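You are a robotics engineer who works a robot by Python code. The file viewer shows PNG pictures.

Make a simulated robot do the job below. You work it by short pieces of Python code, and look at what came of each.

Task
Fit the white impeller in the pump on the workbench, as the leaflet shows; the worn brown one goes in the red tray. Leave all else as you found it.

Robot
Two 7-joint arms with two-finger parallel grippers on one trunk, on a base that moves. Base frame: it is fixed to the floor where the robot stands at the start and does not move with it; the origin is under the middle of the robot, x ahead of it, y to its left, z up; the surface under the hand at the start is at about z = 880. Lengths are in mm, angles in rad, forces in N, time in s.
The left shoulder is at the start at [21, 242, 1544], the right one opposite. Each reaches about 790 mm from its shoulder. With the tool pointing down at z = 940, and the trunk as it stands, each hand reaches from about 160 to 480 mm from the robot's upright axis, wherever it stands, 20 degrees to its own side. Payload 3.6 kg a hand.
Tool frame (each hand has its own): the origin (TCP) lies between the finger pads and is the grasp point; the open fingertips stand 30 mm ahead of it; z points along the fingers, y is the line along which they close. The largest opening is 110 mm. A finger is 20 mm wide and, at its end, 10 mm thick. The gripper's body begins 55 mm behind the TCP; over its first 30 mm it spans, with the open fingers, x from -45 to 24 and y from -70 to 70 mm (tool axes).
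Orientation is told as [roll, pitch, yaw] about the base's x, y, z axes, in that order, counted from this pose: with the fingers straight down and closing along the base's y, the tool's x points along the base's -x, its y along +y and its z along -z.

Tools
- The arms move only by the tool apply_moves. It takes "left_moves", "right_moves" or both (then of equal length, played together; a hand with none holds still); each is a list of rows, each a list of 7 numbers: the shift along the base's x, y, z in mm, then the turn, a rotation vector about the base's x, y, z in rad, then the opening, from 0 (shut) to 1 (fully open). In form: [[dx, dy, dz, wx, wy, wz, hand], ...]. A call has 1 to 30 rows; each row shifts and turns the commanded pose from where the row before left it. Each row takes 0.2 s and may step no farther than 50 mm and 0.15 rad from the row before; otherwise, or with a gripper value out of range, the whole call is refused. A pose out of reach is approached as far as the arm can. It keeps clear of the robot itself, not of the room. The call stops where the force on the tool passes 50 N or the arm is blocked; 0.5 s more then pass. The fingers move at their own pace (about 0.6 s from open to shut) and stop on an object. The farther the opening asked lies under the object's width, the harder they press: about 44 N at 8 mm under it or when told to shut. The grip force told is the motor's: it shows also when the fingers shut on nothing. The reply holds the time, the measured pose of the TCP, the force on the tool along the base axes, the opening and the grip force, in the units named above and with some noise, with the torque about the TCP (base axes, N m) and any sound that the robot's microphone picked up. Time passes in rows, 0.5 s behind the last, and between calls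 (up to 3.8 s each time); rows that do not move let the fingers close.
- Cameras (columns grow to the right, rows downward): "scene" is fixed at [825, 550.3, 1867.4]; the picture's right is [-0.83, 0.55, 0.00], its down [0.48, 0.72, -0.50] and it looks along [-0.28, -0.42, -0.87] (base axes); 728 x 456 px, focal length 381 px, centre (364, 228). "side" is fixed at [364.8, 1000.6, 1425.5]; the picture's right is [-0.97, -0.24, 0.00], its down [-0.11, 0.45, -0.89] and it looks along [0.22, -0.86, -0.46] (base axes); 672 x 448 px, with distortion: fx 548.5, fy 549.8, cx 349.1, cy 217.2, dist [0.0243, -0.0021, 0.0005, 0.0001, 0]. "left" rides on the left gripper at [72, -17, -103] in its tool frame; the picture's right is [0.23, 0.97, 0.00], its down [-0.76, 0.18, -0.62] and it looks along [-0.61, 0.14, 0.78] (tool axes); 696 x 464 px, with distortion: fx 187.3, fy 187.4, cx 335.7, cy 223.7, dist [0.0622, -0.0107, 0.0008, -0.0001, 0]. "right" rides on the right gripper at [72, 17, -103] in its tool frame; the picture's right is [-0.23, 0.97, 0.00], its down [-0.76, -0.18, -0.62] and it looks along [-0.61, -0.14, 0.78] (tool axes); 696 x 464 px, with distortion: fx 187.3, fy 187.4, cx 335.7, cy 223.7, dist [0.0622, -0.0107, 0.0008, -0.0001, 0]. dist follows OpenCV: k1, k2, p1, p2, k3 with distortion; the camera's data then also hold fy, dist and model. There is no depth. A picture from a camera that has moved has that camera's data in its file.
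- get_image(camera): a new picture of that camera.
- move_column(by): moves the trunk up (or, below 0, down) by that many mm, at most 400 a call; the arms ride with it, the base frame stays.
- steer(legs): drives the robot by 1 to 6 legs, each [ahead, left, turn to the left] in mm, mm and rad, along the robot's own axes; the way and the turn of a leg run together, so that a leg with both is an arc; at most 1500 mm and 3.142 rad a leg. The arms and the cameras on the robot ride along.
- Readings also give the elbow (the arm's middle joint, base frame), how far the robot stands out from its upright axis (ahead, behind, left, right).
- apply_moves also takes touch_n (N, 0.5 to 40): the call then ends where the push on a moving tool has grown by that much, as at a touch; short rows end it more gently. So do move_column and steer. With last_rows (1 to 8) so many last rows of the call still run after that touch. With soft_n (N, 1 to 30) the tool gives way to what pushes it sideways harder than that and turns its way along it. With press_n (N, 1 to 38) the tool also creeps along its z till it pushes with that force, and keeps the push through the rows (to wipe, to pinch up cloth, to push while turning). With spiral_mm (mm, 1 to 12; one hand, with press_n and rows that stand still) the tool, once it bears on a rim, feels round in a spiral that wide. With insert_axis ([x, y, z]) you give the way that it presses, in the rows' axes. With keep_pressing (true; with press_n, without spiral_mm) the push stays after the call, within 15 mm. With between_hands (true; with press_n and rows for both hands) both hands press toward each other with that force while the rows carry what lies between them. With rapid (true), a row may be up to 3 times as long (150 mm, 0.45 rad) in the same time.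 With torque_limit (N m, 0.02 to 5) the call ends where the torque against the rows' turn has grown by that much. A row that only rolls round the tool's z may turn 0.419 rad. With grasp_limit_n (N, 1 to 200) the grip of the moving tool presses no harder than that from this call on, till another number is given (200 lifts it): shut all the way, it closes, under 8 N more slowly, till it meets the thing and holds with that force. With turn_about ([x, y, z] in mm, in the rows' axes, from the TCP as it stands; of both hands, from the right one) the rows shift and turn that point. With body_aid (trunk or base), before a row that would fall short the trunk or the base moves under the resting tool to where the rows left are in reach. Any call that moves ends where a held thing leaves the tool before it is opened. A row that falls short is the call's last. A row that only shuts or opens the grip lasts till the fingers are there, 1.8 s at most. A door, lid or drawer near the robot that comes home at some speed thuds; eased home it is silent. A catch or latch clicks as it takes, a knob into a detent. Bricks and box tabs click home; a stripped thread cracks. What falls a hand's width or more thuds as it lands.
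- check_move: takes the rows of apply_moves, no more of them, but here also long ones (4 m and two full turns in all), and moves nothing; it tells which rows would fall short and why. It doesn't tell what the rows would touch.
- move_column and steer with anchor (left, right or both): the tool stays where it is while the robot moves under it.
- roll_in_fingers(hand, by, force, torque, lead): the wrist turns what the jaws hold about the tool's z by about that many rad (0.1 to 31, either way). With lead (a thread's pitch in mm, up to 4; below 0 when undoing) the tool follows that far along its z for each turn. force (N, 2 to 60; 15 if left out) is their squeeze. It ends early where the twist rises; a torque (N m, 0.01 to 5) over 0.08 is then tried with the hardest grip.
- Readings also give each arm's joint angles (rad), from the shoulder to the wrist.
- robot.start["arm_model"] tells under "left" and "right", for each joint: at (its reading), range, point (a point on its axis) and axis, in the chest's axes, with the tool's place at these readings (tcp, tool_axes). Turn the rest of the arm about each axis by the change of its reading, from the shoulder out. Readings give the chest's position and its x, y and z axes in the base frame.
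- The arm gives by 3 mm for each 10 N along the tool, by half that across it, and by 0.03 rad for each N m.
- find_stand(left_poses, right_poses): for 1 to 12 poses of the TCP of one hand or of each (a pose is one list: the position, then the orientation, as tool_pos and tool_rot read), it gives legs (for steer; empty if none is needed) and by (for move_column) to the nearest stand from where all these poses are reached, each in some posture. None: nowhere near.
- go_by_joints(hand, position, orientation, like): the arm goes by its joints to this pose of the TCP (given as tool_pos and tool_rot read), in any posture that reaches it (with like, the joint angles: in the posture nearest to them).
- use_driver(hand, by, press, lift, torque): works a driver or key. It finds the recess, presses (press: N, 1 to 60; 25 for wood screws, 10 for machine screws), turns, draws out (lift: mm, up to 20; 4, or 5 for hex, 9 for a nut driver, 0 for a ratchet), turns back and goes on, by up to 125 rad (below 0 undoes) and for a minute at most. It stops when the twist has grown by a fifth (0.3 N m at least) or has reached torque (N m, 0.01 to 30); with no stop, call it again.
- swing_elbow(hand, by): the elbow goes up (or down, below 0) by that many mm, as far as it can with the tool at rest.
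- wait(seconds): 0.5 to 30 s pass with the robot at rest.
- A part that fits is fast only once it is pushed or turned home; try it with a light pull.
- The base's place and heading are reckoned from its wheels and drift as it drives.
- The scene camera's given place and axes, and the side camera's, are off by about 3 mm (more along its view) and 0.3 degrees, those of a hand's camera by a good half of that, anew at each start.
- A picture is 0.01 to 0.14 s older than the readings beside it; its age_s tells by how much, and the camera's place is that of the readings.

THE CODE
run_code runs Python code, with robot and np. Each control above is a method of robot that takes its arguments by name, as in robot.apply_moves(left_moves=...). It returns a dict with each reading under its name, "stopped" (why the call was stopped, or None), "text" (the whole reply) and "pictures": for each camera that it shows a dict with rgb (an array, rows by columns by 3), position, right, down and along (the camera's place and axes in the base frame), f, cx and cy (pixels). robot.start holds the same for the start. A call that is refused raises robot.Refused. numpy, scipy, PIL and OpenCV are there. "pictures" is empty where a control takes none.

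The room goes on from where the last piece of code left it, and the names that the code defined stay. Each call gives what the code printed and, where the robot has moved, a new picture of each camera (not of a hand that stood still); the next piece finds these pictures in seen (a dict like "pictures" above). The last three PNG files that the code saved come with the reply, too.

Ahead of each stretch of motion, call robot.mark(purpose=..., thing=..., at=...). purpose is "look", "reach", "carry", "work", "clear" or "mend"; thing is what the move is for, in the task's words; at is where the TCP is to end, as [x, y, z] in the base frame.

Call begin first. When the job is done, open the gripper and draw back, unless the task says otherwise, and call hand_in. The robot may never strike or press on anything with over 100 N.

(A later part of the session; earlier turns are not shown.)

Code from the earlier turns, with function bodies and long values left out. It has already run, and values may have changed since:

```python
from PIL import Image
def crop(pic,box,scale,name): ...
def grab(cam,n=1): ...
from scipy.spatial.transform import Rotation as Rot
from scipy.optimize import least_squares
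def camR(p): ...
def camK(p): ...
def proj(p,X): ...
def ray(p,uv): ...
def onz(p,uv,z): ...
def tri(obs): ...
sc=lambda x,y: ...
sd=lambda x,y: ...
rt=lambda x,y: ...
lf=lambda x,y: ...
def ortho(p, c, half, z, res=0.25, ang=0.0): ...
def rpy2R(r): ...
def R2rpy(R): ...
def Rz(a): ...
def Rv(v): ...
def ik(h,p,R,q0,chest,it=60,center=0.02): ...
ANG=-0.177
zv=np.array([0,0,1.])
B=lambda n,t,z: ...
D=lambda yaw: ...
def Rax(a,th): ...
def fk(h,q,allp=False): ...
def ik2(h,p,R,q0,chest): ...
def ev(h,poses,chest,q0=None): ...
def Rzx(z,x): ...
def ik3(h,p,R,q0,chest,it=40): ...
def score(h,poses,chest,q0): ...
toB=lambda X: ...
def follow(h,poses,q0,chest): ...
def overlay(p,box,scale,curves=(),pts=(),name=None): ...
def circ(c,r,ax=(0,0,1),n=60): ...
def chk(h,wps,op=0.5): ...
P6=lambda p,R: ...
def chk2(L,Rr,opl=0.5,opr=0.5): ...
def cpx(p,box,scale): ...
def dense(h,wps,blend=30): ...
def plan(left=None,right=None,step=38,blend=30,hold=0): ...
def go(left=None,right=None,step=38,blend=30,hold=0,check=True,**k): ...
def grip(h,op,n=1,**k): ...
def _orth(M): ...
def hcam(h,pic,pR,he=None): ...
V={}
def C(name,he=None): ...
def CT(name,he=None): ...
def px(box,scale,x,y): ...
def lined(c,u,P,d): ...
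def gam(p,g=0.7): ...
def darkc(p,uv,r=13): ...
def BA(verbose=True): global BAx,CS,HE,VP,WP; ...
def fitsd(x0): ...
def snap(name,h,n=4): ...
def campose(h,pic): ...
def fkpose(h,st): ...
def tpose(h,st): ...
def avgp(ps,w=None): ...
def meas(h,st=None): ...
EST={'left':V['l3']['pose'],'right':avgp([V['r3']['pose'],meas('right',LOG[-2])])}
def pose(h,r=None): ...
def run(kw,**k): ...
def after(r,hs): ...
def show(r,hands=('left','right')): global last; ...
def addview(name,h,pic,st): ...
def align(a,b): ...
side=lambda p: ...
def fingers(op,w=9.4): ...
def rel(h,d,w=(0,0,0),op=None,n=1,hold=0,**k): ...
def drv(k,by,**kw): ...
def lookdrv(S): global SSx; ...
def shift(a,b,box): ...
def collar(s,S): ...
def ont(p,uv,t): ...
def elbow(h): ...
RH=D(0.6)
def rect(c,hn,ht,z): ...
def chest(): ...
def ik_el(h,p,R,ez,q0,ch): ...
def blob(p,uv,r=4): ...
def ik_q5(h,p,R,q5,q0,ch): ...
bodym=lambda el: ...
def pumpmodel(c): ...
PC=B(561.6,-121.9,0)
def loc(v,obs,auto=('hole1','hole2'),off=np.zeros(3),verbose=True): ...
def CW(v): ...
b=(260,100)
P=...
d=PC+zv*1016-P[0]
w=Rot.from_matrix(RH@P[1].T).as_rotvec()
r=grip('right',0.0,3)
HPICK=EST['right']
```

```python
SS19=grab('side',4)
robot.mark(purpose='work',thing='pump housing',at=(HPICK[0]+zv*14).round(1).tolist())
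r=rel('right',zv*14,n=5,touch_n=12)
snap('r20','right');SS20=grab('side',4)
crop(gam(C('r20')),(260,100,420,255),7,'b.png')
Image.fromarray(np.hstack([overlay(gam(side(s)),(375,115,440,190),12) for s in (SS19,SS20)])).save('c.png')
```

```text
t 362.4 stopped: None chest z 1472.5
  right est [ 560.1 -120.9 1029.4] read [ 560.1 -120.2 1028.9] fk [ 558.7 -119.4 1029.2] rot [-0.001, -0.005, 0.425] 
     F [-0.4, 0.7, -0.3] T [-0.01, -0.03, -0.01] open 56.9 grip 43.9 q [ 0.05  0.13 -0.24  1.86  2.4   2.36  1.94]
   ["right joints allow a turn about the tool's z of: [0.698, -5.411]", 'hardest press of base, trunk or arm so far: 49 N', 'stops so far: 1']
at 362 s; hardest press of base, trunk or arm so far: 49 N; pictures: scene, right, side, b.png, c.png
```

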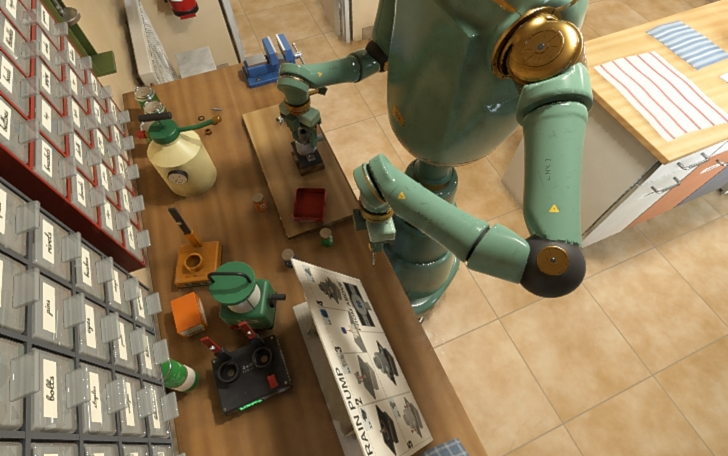

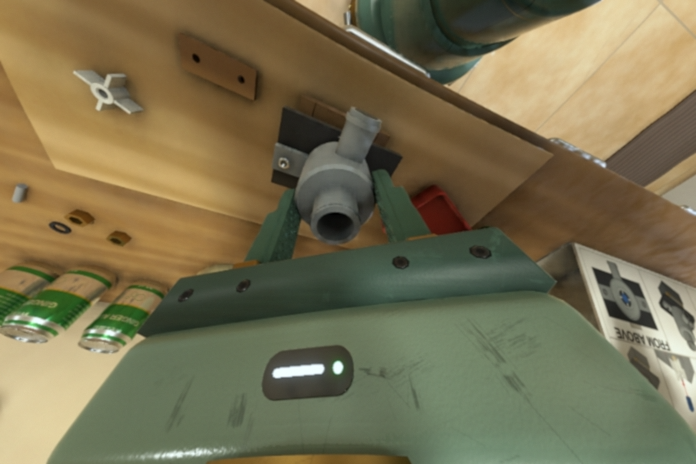

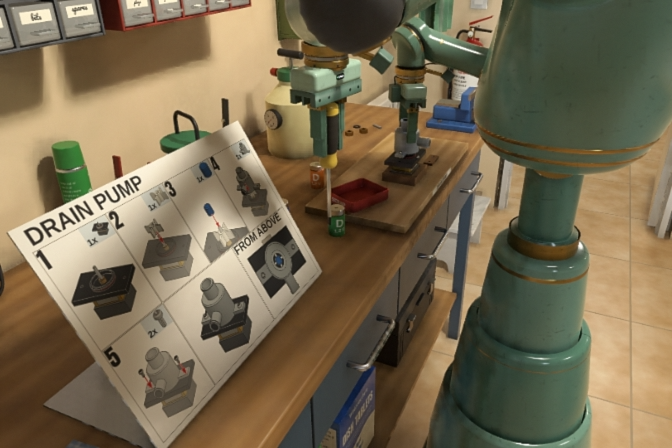

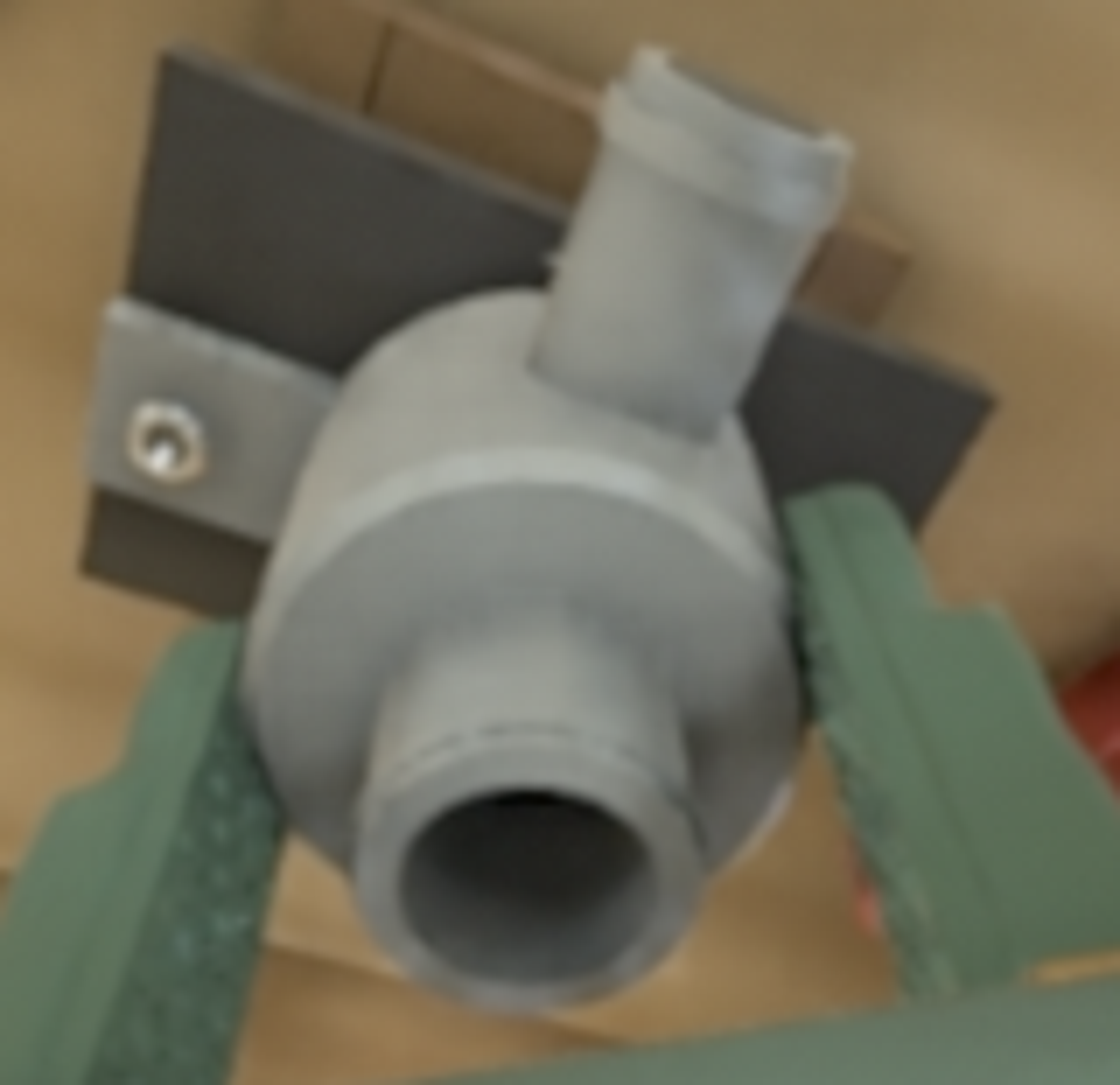

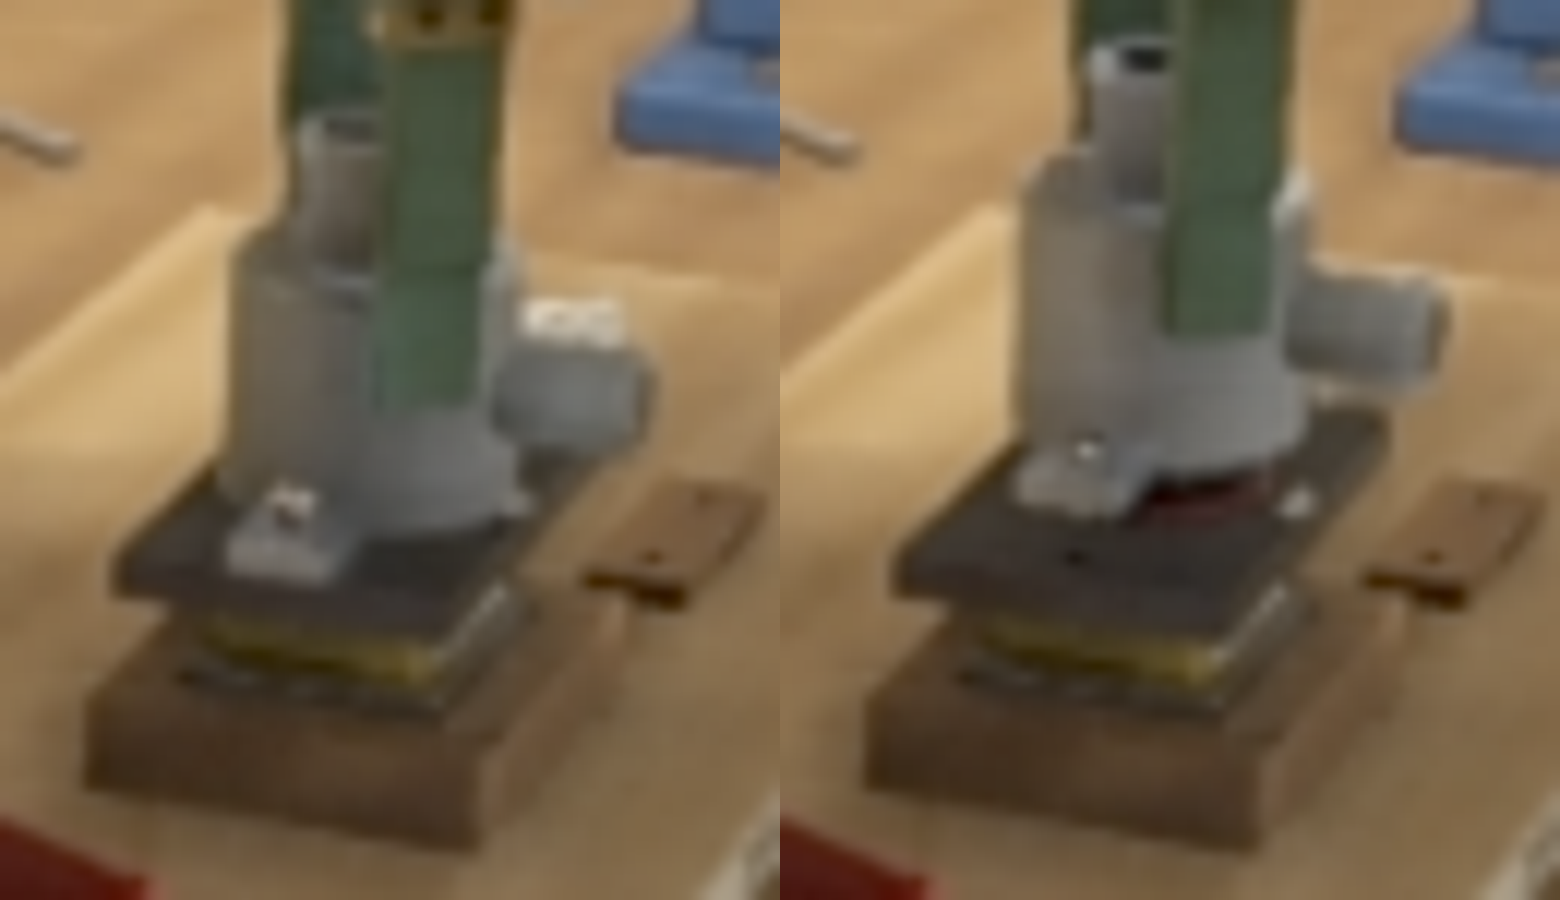

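```python
p,R=EST['right'];HP=B(658,-250,960)
robot.mark(purpose='carry',thing='pump housing',at=HP.round(1).tolist())
r=go(right=[(p*[1,1,0]+zv*1090,R),(HP*[1,1,0]+zv*1075,R),(HP+zv*9,R)],step=25,blend=18)
r=rel('right',-zv*12,n=6,touch_n=4)
snap('r21','right');SS21=grab('side',5)
crop(gam(C('r21')),(260,100,420,255),7,'b.png')
crop(gam(side(SS21)),(350,105,440,190),14,'c.png')
```

```text
t 366.1 stopped: None chest z 1472.2
  right est [ 657.4 -250.1  968. ] read [ 658.  -250.2  968.2] fk [ 656.5 -249.9  967.1] rot [0.0, -0.001, 0.422] 
     F [0.2, -0.1, -0.9] T [0.0, 0.02, 0.0] open 56.9 grip 43.9 q [0.36 0.06 0.22 1.2  2.52 1.89 1.71]
   ["right joints allow a turn about the tool's z of: [1.571, -4.887]", 'hardest press of base, trunk or arm so far: 49 N', 'stops so far: 1']
t 367.9 stopped: stopped in row 6 (right hand): the force on the tool changed by as much as was asked; the commanded pose now lies on the row's line, as far along as the tool got chest z 1472.9
  right est [ 658.8 -249.7  959.3] read [ 660.  -249.9  959.5] fk [ 657.6 -249.5  959.2] rot [-0.002, -0.003, 0.422] 
     F [0.7, -0.1, 1.0] T [-0.03, -0.05, -0.05] open 56.9 grip 44.1 q [0.38 0.03 0.28 1.16 2.48 1.84 1.69]
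   ["right joints allow a turn about the tool's z of: [1.571, -4.887]", 'hardest press of base, trunk or arm so far: 49 N', 'stops so far: 1', "stopped in row 6 (right hand): the force on the tool changed by as much as was asked; the commanded pose now lies on the row's line, as far along as the tool got"]
at 368 s; hardest press of base, trunk or arm so far: 49 N; pictures: scene, right, side, b.png, c.png
```

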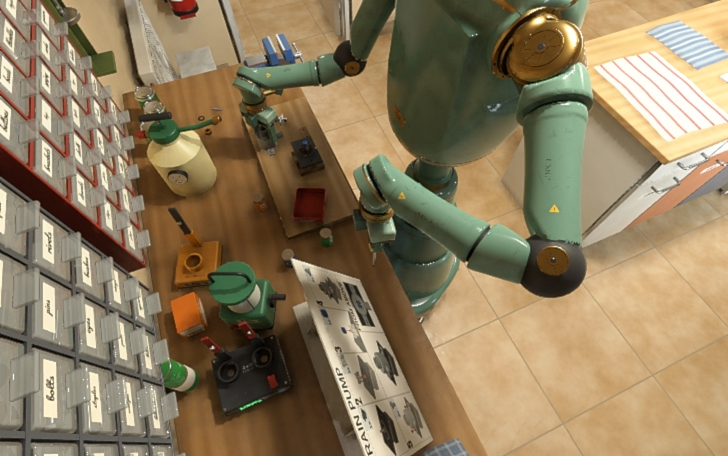

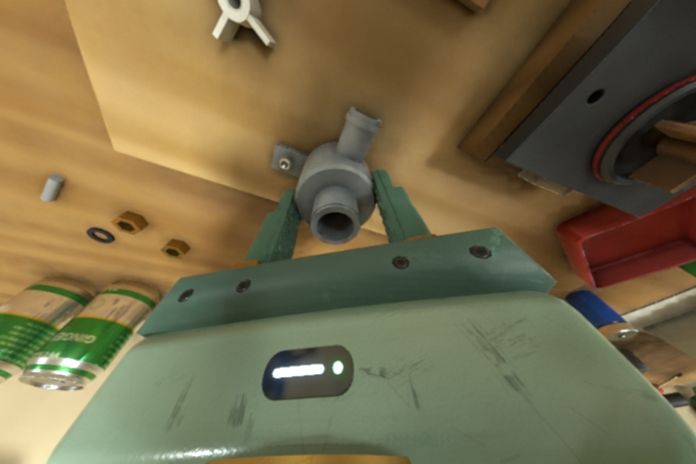

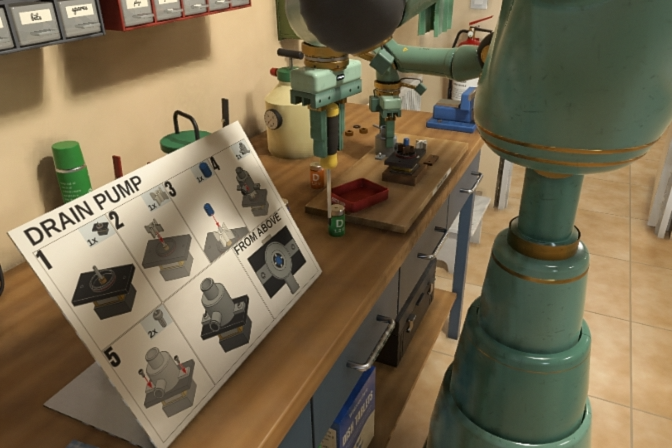

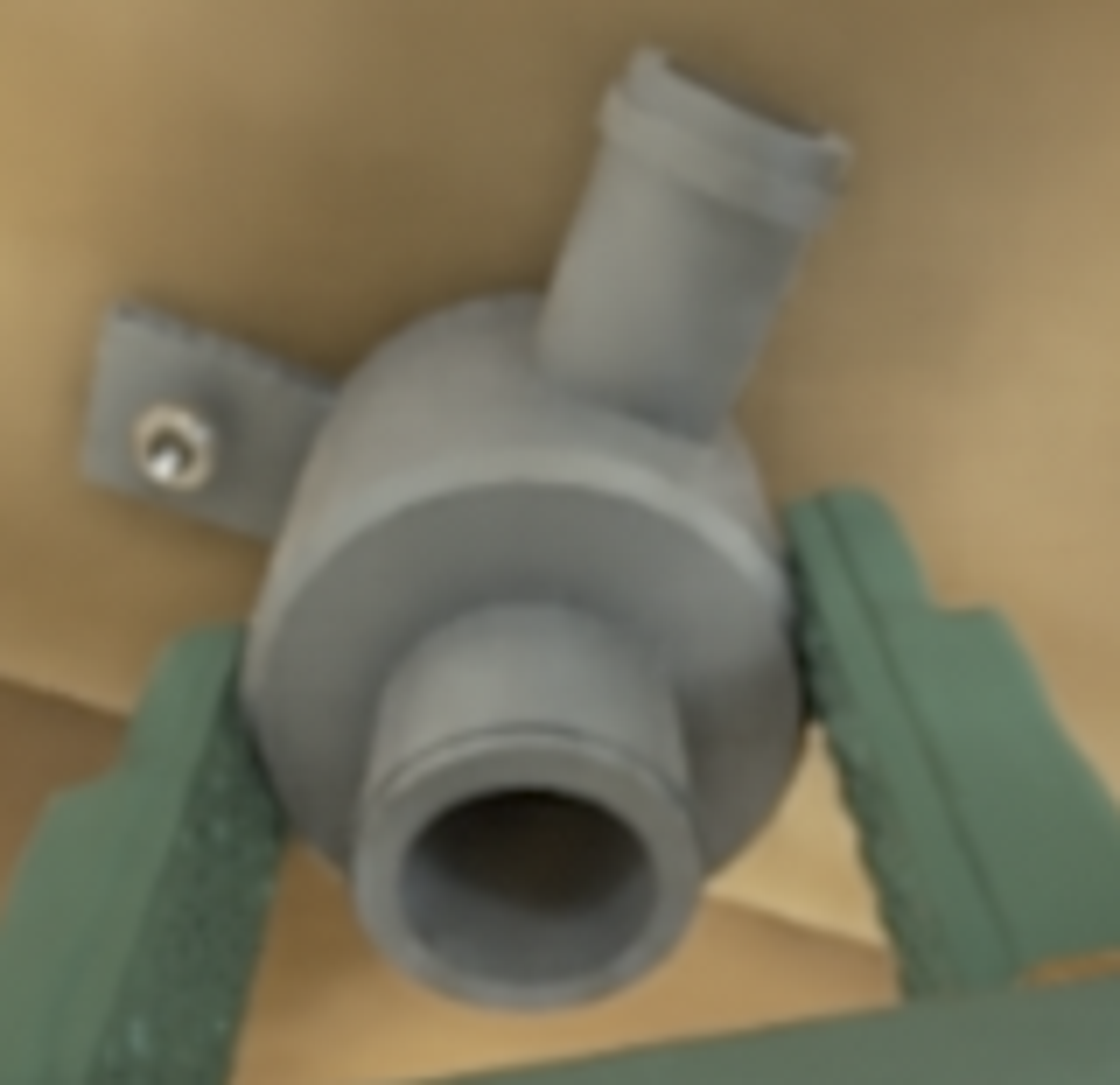

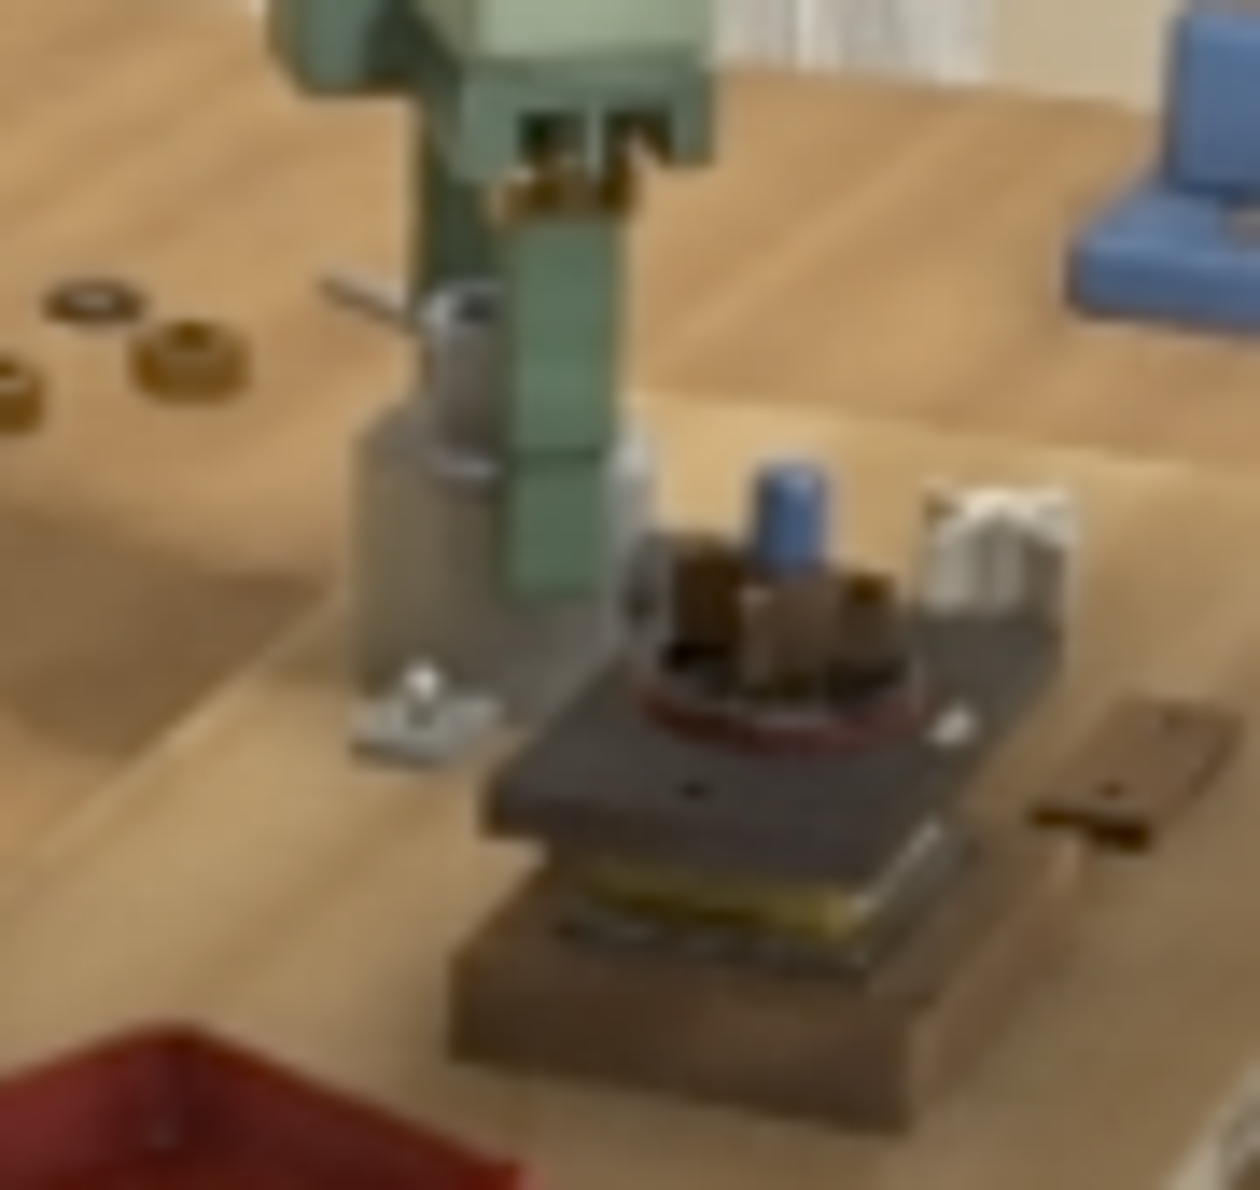

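```python
HPARK=V['r21']['pose'];EST['right']=HPARK;p,R=HPARK
robot.mark(purpose='clear',thing='pump housing',at=(p+zv*70).round(1).tolist())
r=grip('right',0.66);snap('r22','right')
robot.mark(purpose='reach',thing='blue cap',at=(PC+zv*1018).round(1).tolist())
OFF=B(1.2,-0.6,0.2)
r=go(right=[(p+zv*85,R,0.66),(B(620,-200,1062),R,0.5),(PC-OFF+zv*1052,R,0.25),(PC-OFF+zv*1042,R,0.25)],step=30,blend=14)
snap('r23','right',6)
crop(gam(C('r23')),(270,90,410,210),9,'a.png')
Image.fromarray(np.hstack([overlay(gam(C('r21')),(200,0,290,70),9),overlay(gam(C('r19')),(45,55,135,125),9)])).save('b.png')
Image.fromarray(np.vstack([np.hstack([ortho(gam(C(v)),WP['imp'],25,919,0.1,ANG) for v in vs]) for vs in (('r1','r6','r15'),('r17','r19','r21'))])).save('c.png')
```

```text
t 368.5 stopped: None chest z 1472.9
  right est [ 658.8 -249.9  959.6] read [ 659.1 -249.2  959.5] fk [ 658.1 -248.6  959.7] rot [-0.002, -0.003, 0.422] 
     F [-0.5, 0.3, 0.0] T [-0.02, 0.01, -0.03] open 72.9 grip 0.1 q [0.38 0.03 0.28 1.16 2.48 1.84 1.7 ]
   ["right joints allow a turn about the tool's z of: [1.571, -4.887]", 'hardest press of base, trunk or arm so far: 49 N', 'stops so far: 1']
t 371.1 stopped: None chest z 1472.8
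  right est [ 561.  -121.5 1042.1] read [ 562.2 -122.5 1042. ] fk [ 560.3 -120.6 1042.5] rot [-0.004, 0.003, 0.42] 
     F [-0.7, -0.6, 0.0] T [-0.03, 0.05, 0.0] open 28.7 grip 0.2 q [ 0.04 -0.01 -0.12  1.88  2.17  2.47  1.7 ]
   ["right joints allow a turn about the tool's z of: [0.175, -5.411]", 'hardest press of base, trunk or arm so far: 49 N', 'stops so far: 1']
at 371 s; hardest press of base, trunk or arm so far: 49 N; pictures: scene, right, side, a.png, b.png, c.png
```

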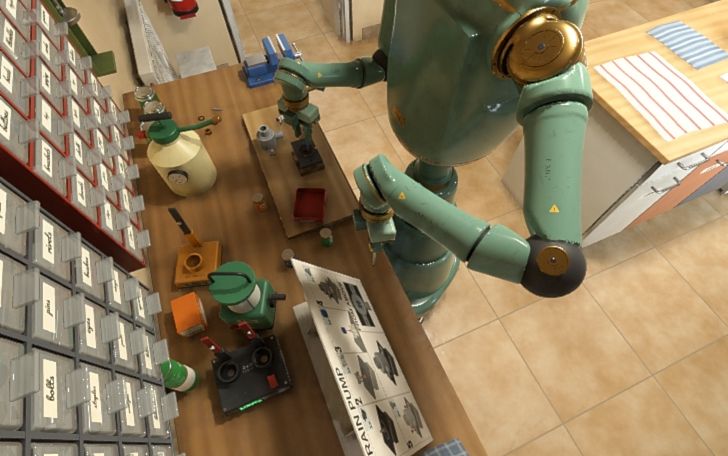

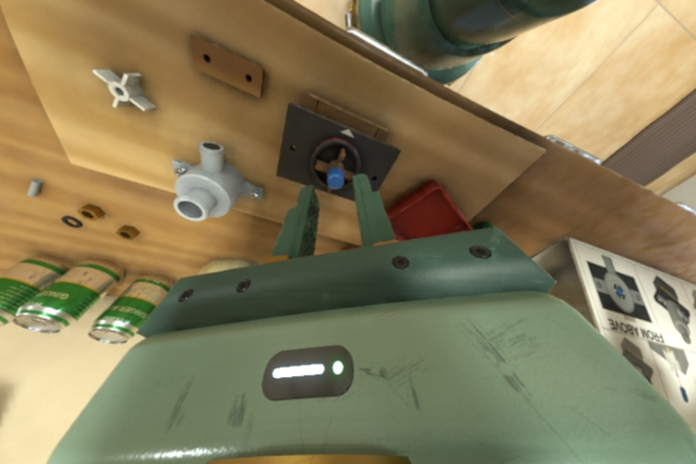

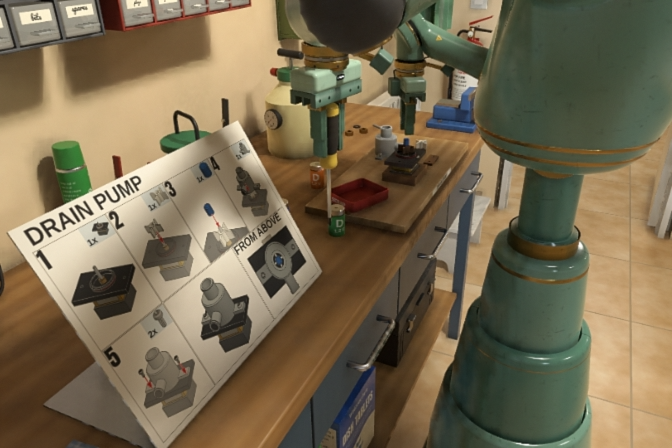

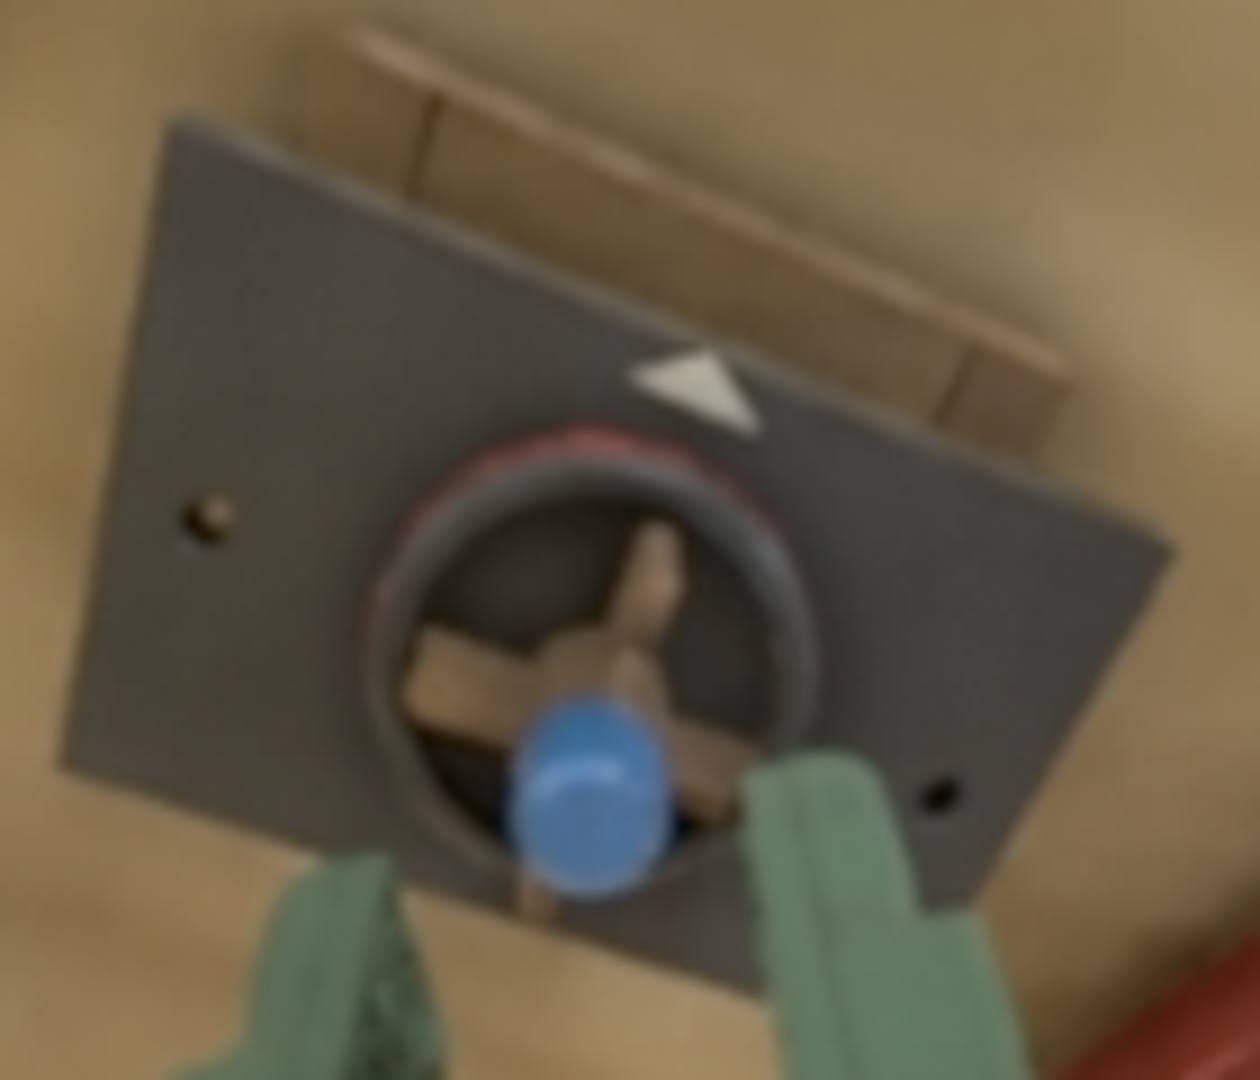

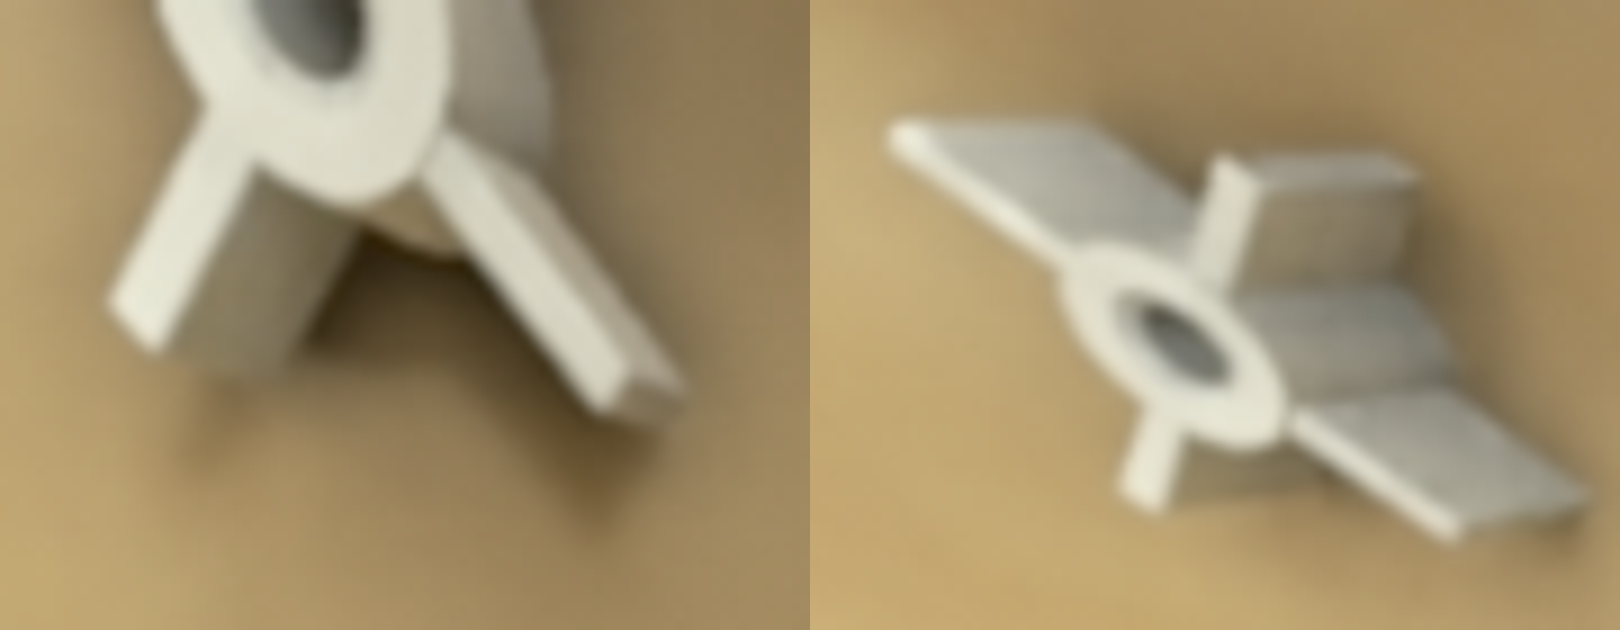

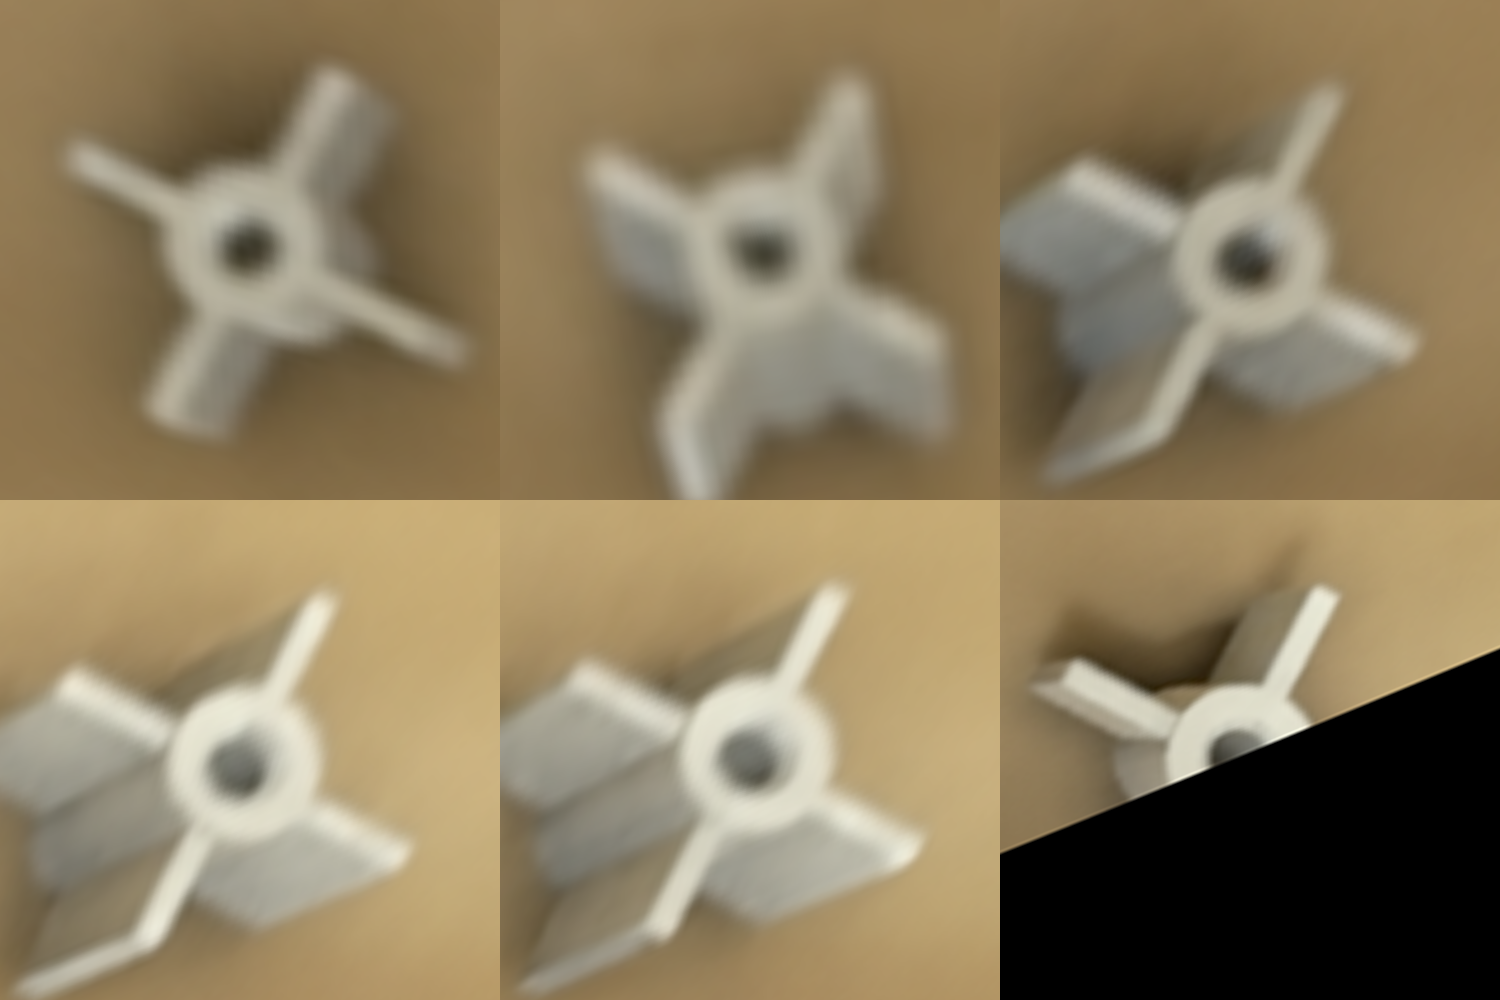

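```python
b=(270,90)
P=loc('r23',{'plateBR':px(b,9,55,770),'plateFL':px(b,9,1182,550),'plateFR':px(b,9,166,128)},off=OFF)
c=CW('r23')
for k,u in dict(thrR=(212,517),thrL=(940,796),triR=(625,376),triL=(764,437),triT=(708,345)).items():
    WP[k]=onz(c,px(b,9,*u),956.2);print(k,toB(WP[k]))
def cyl(c,r,z0,z1): return [circ(c*[1,1,0]+zv*z0,r),circ(c*[1,1,0]+zv*z1,r)]
PC=(WP['thrR']+WP['thrL'])/2*[1,1,0];print(toB(PC))
overlay(gam(c),(300,130,380,200),14,cyl(PC,6,984,1000)+[circ(PC+zv*962,21),circ(PC+zv*959,25)],name='a.png')
SS23=grab('side',5)
overlay(gam(side(SS23)),(385,130,430,170),22,cyl(PC,6,984,1000)+[circ(PC+zv*959,25)],[WP['thrL']],name='b.png');
print(elbow('right'))
```

```text
r23 world [ 562.26 -121.91 1042.56] [-0.004  0.002  0.419] offset [ 1.27 -0.63  0.09] res [ 0.4 -0.8 -0.1  1.1  0.3 -0.7 -0.4  0.2 -0.1  0.2]
thrR [ 561.393 -165.507  956.2  ]
thrL [561.468 -78.145 956.2  ]
triR [ 532.9   -129.607  956.2  ]
triL [ 533.049 -114.106  956.2  ]
triT [ 527.352 -122.888  956.2  ]
[ 561.431 -121.826    0.   ]
[  65. -237. -314.]
at 371 s; hardest press of base, trunk or arm so far: 49 N; pictures: a.png, b.png
```

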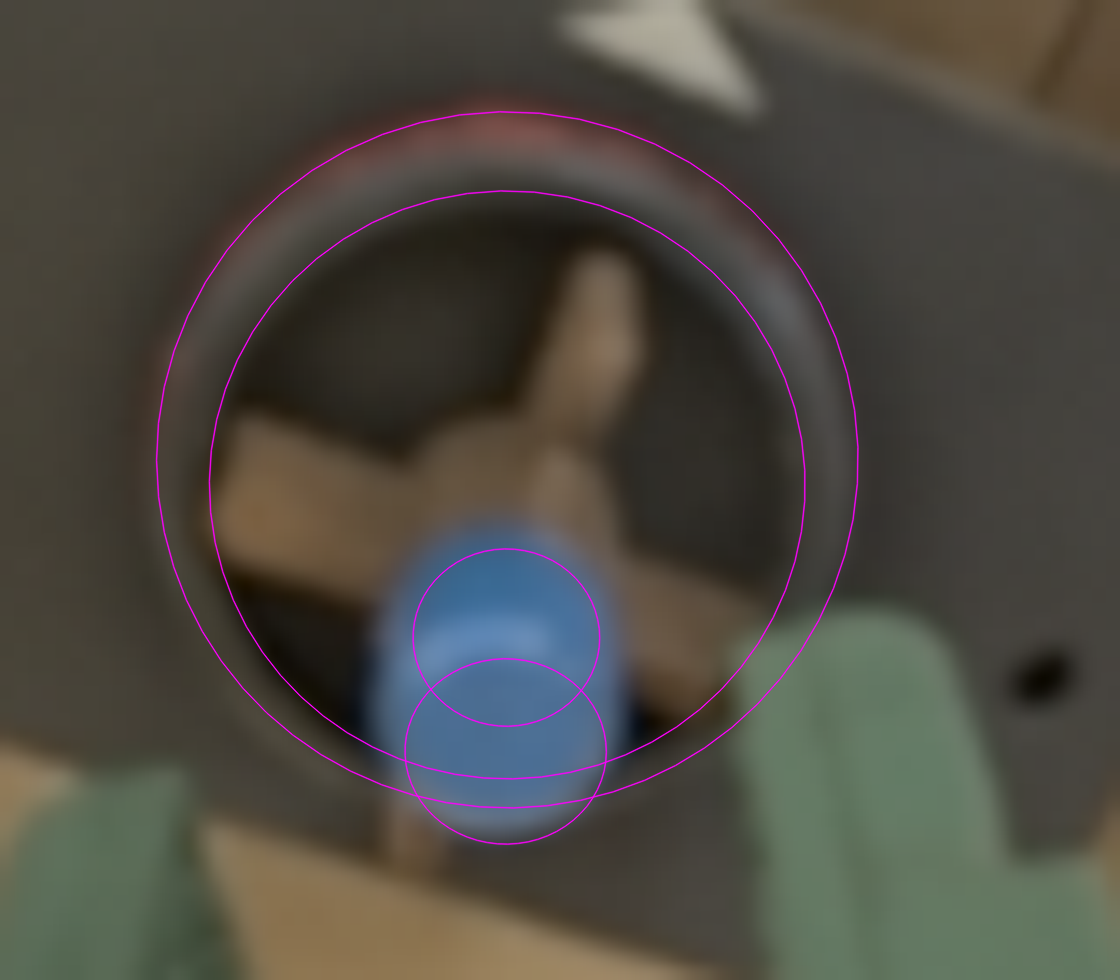

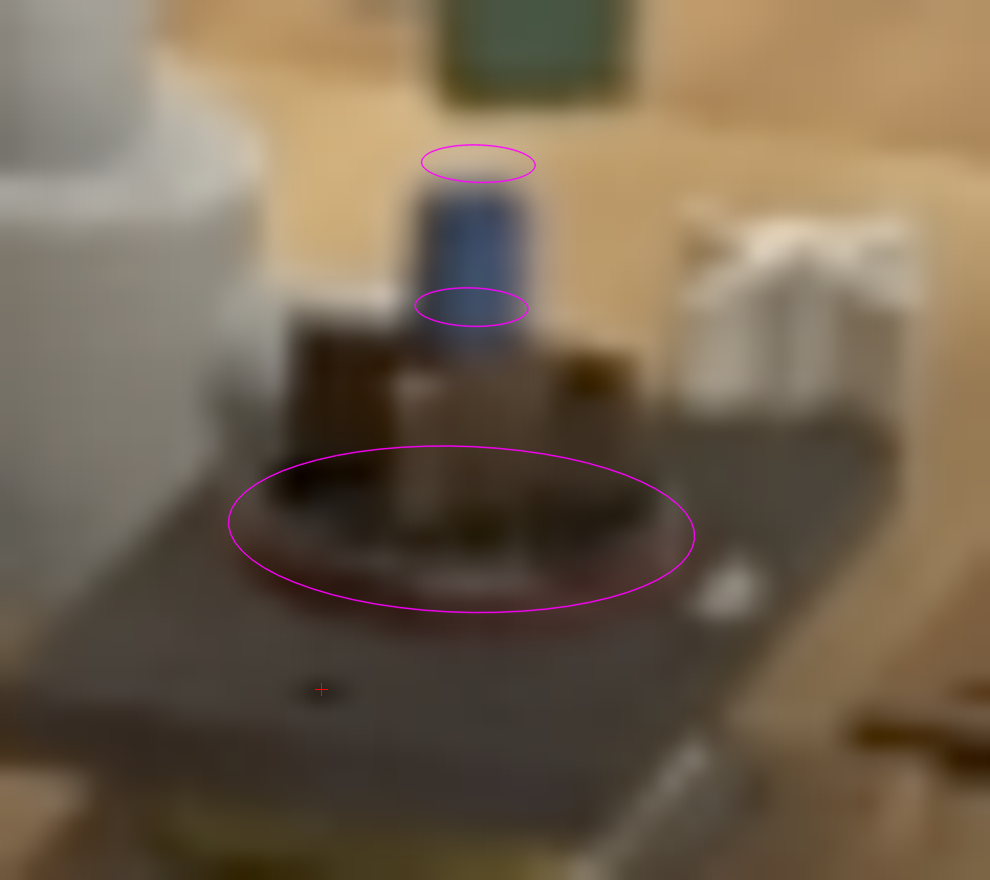

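```python
PC=PC-RH[:,1]*0.35
d=PC+zv*1015-P[0];print(toB(d))
r=rel('right',d,op=0.2,n=3);snap('r24','right',5)
r=grip('right',0.0,3);snap('r25','right',5);CPICK=EST['right'];SS25=grab('side',5)
robot.mark(purpose='work',thing='blue cap',at=(CPICK[0]+zv*16).round(1).tolist())
r=rel('right',zv*16,n=5,touch_n=15)
snap('r26','right',5);SS26=grab('side',5)
Image.fromarray(np.hstack([overlay(gam(C(v)),(300,130,375,225),7) for v in('r24','r25','r26')])).save('a.png')
Image.fromarray(np.hstack([overlay(gam(side(s)),(375,115,440,190),12) for s in (SS25,SS26)])).save('c.png')
```

```text
[ -0.627  -0.203 -27.559]
t 372.2 stopped: None chest z 1472.8
  right est [ 560.3 -121.5 1014.8] read [ 560.9 -121.2 1015.3] fk [ 559.5 -120.7 1015.4] rot [-0.004, 0.003, 0.42] 
     F [-1.2, -0.4, 0.2] T [-0.03, 0.02, -0.01] open 21.9 grip 0.1 q [ 0.02 -0.08 -0.06  1.81  2.22  2.29  1.74]
   ["right joints allow a turn about the tool's z of: [0.0, -5.411]", 'hardest press of base, trunk or arm so far: 49 N', 'stops so far: 1']
t 373.1 stopped: None chest z 1472.8
  right est [ 560.3 -121.6 1014.8] read [ 560.7 -122.3 1014. ] fk [ 559.6 -121.3 1015.4] rot [-0.003, 0.003, 0.42] 
     F [0.1, -0.5, 0.4] T [0.03, 0.03, -0.01] open 12.7 grip 43.8 q [ 0.02 -0.08 -0.06  1.81  2.22  2.29  1.74]
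   ["right joints allow a turn about the tool's z of: [0.0, -5.411]", 'hardest press of base, trunk or arm so far: 49 N', 'stops so far: 1']
t 374.5 stopped: None chest z 1474.0
  right est [ 560.4 -121.5 1030.4] read [ 561.2 -121.8 1028.5] fk [ 560.5 -120.8 1030.2] rot [-0.004, 0.003, 0.42] 
     F [1.2, -0.1, -0.3] T [0.02, -0.01, -0.01] open 12.7 grip 44.7 q [ 0.03 -0.04 -0.09  1.85  2.2   2.38  1.73]
   ["right joints allow a turn about the tool's z of: [0.0, -5.411]", 'heard: pop', 'hardest press of base, trunk or arm so far: 49 N', 'stops so far: 1']
at 375 s; hardest press of base, trunk or arm so far: 49 N; pictures: scene, right, side, a.png, c.png
```

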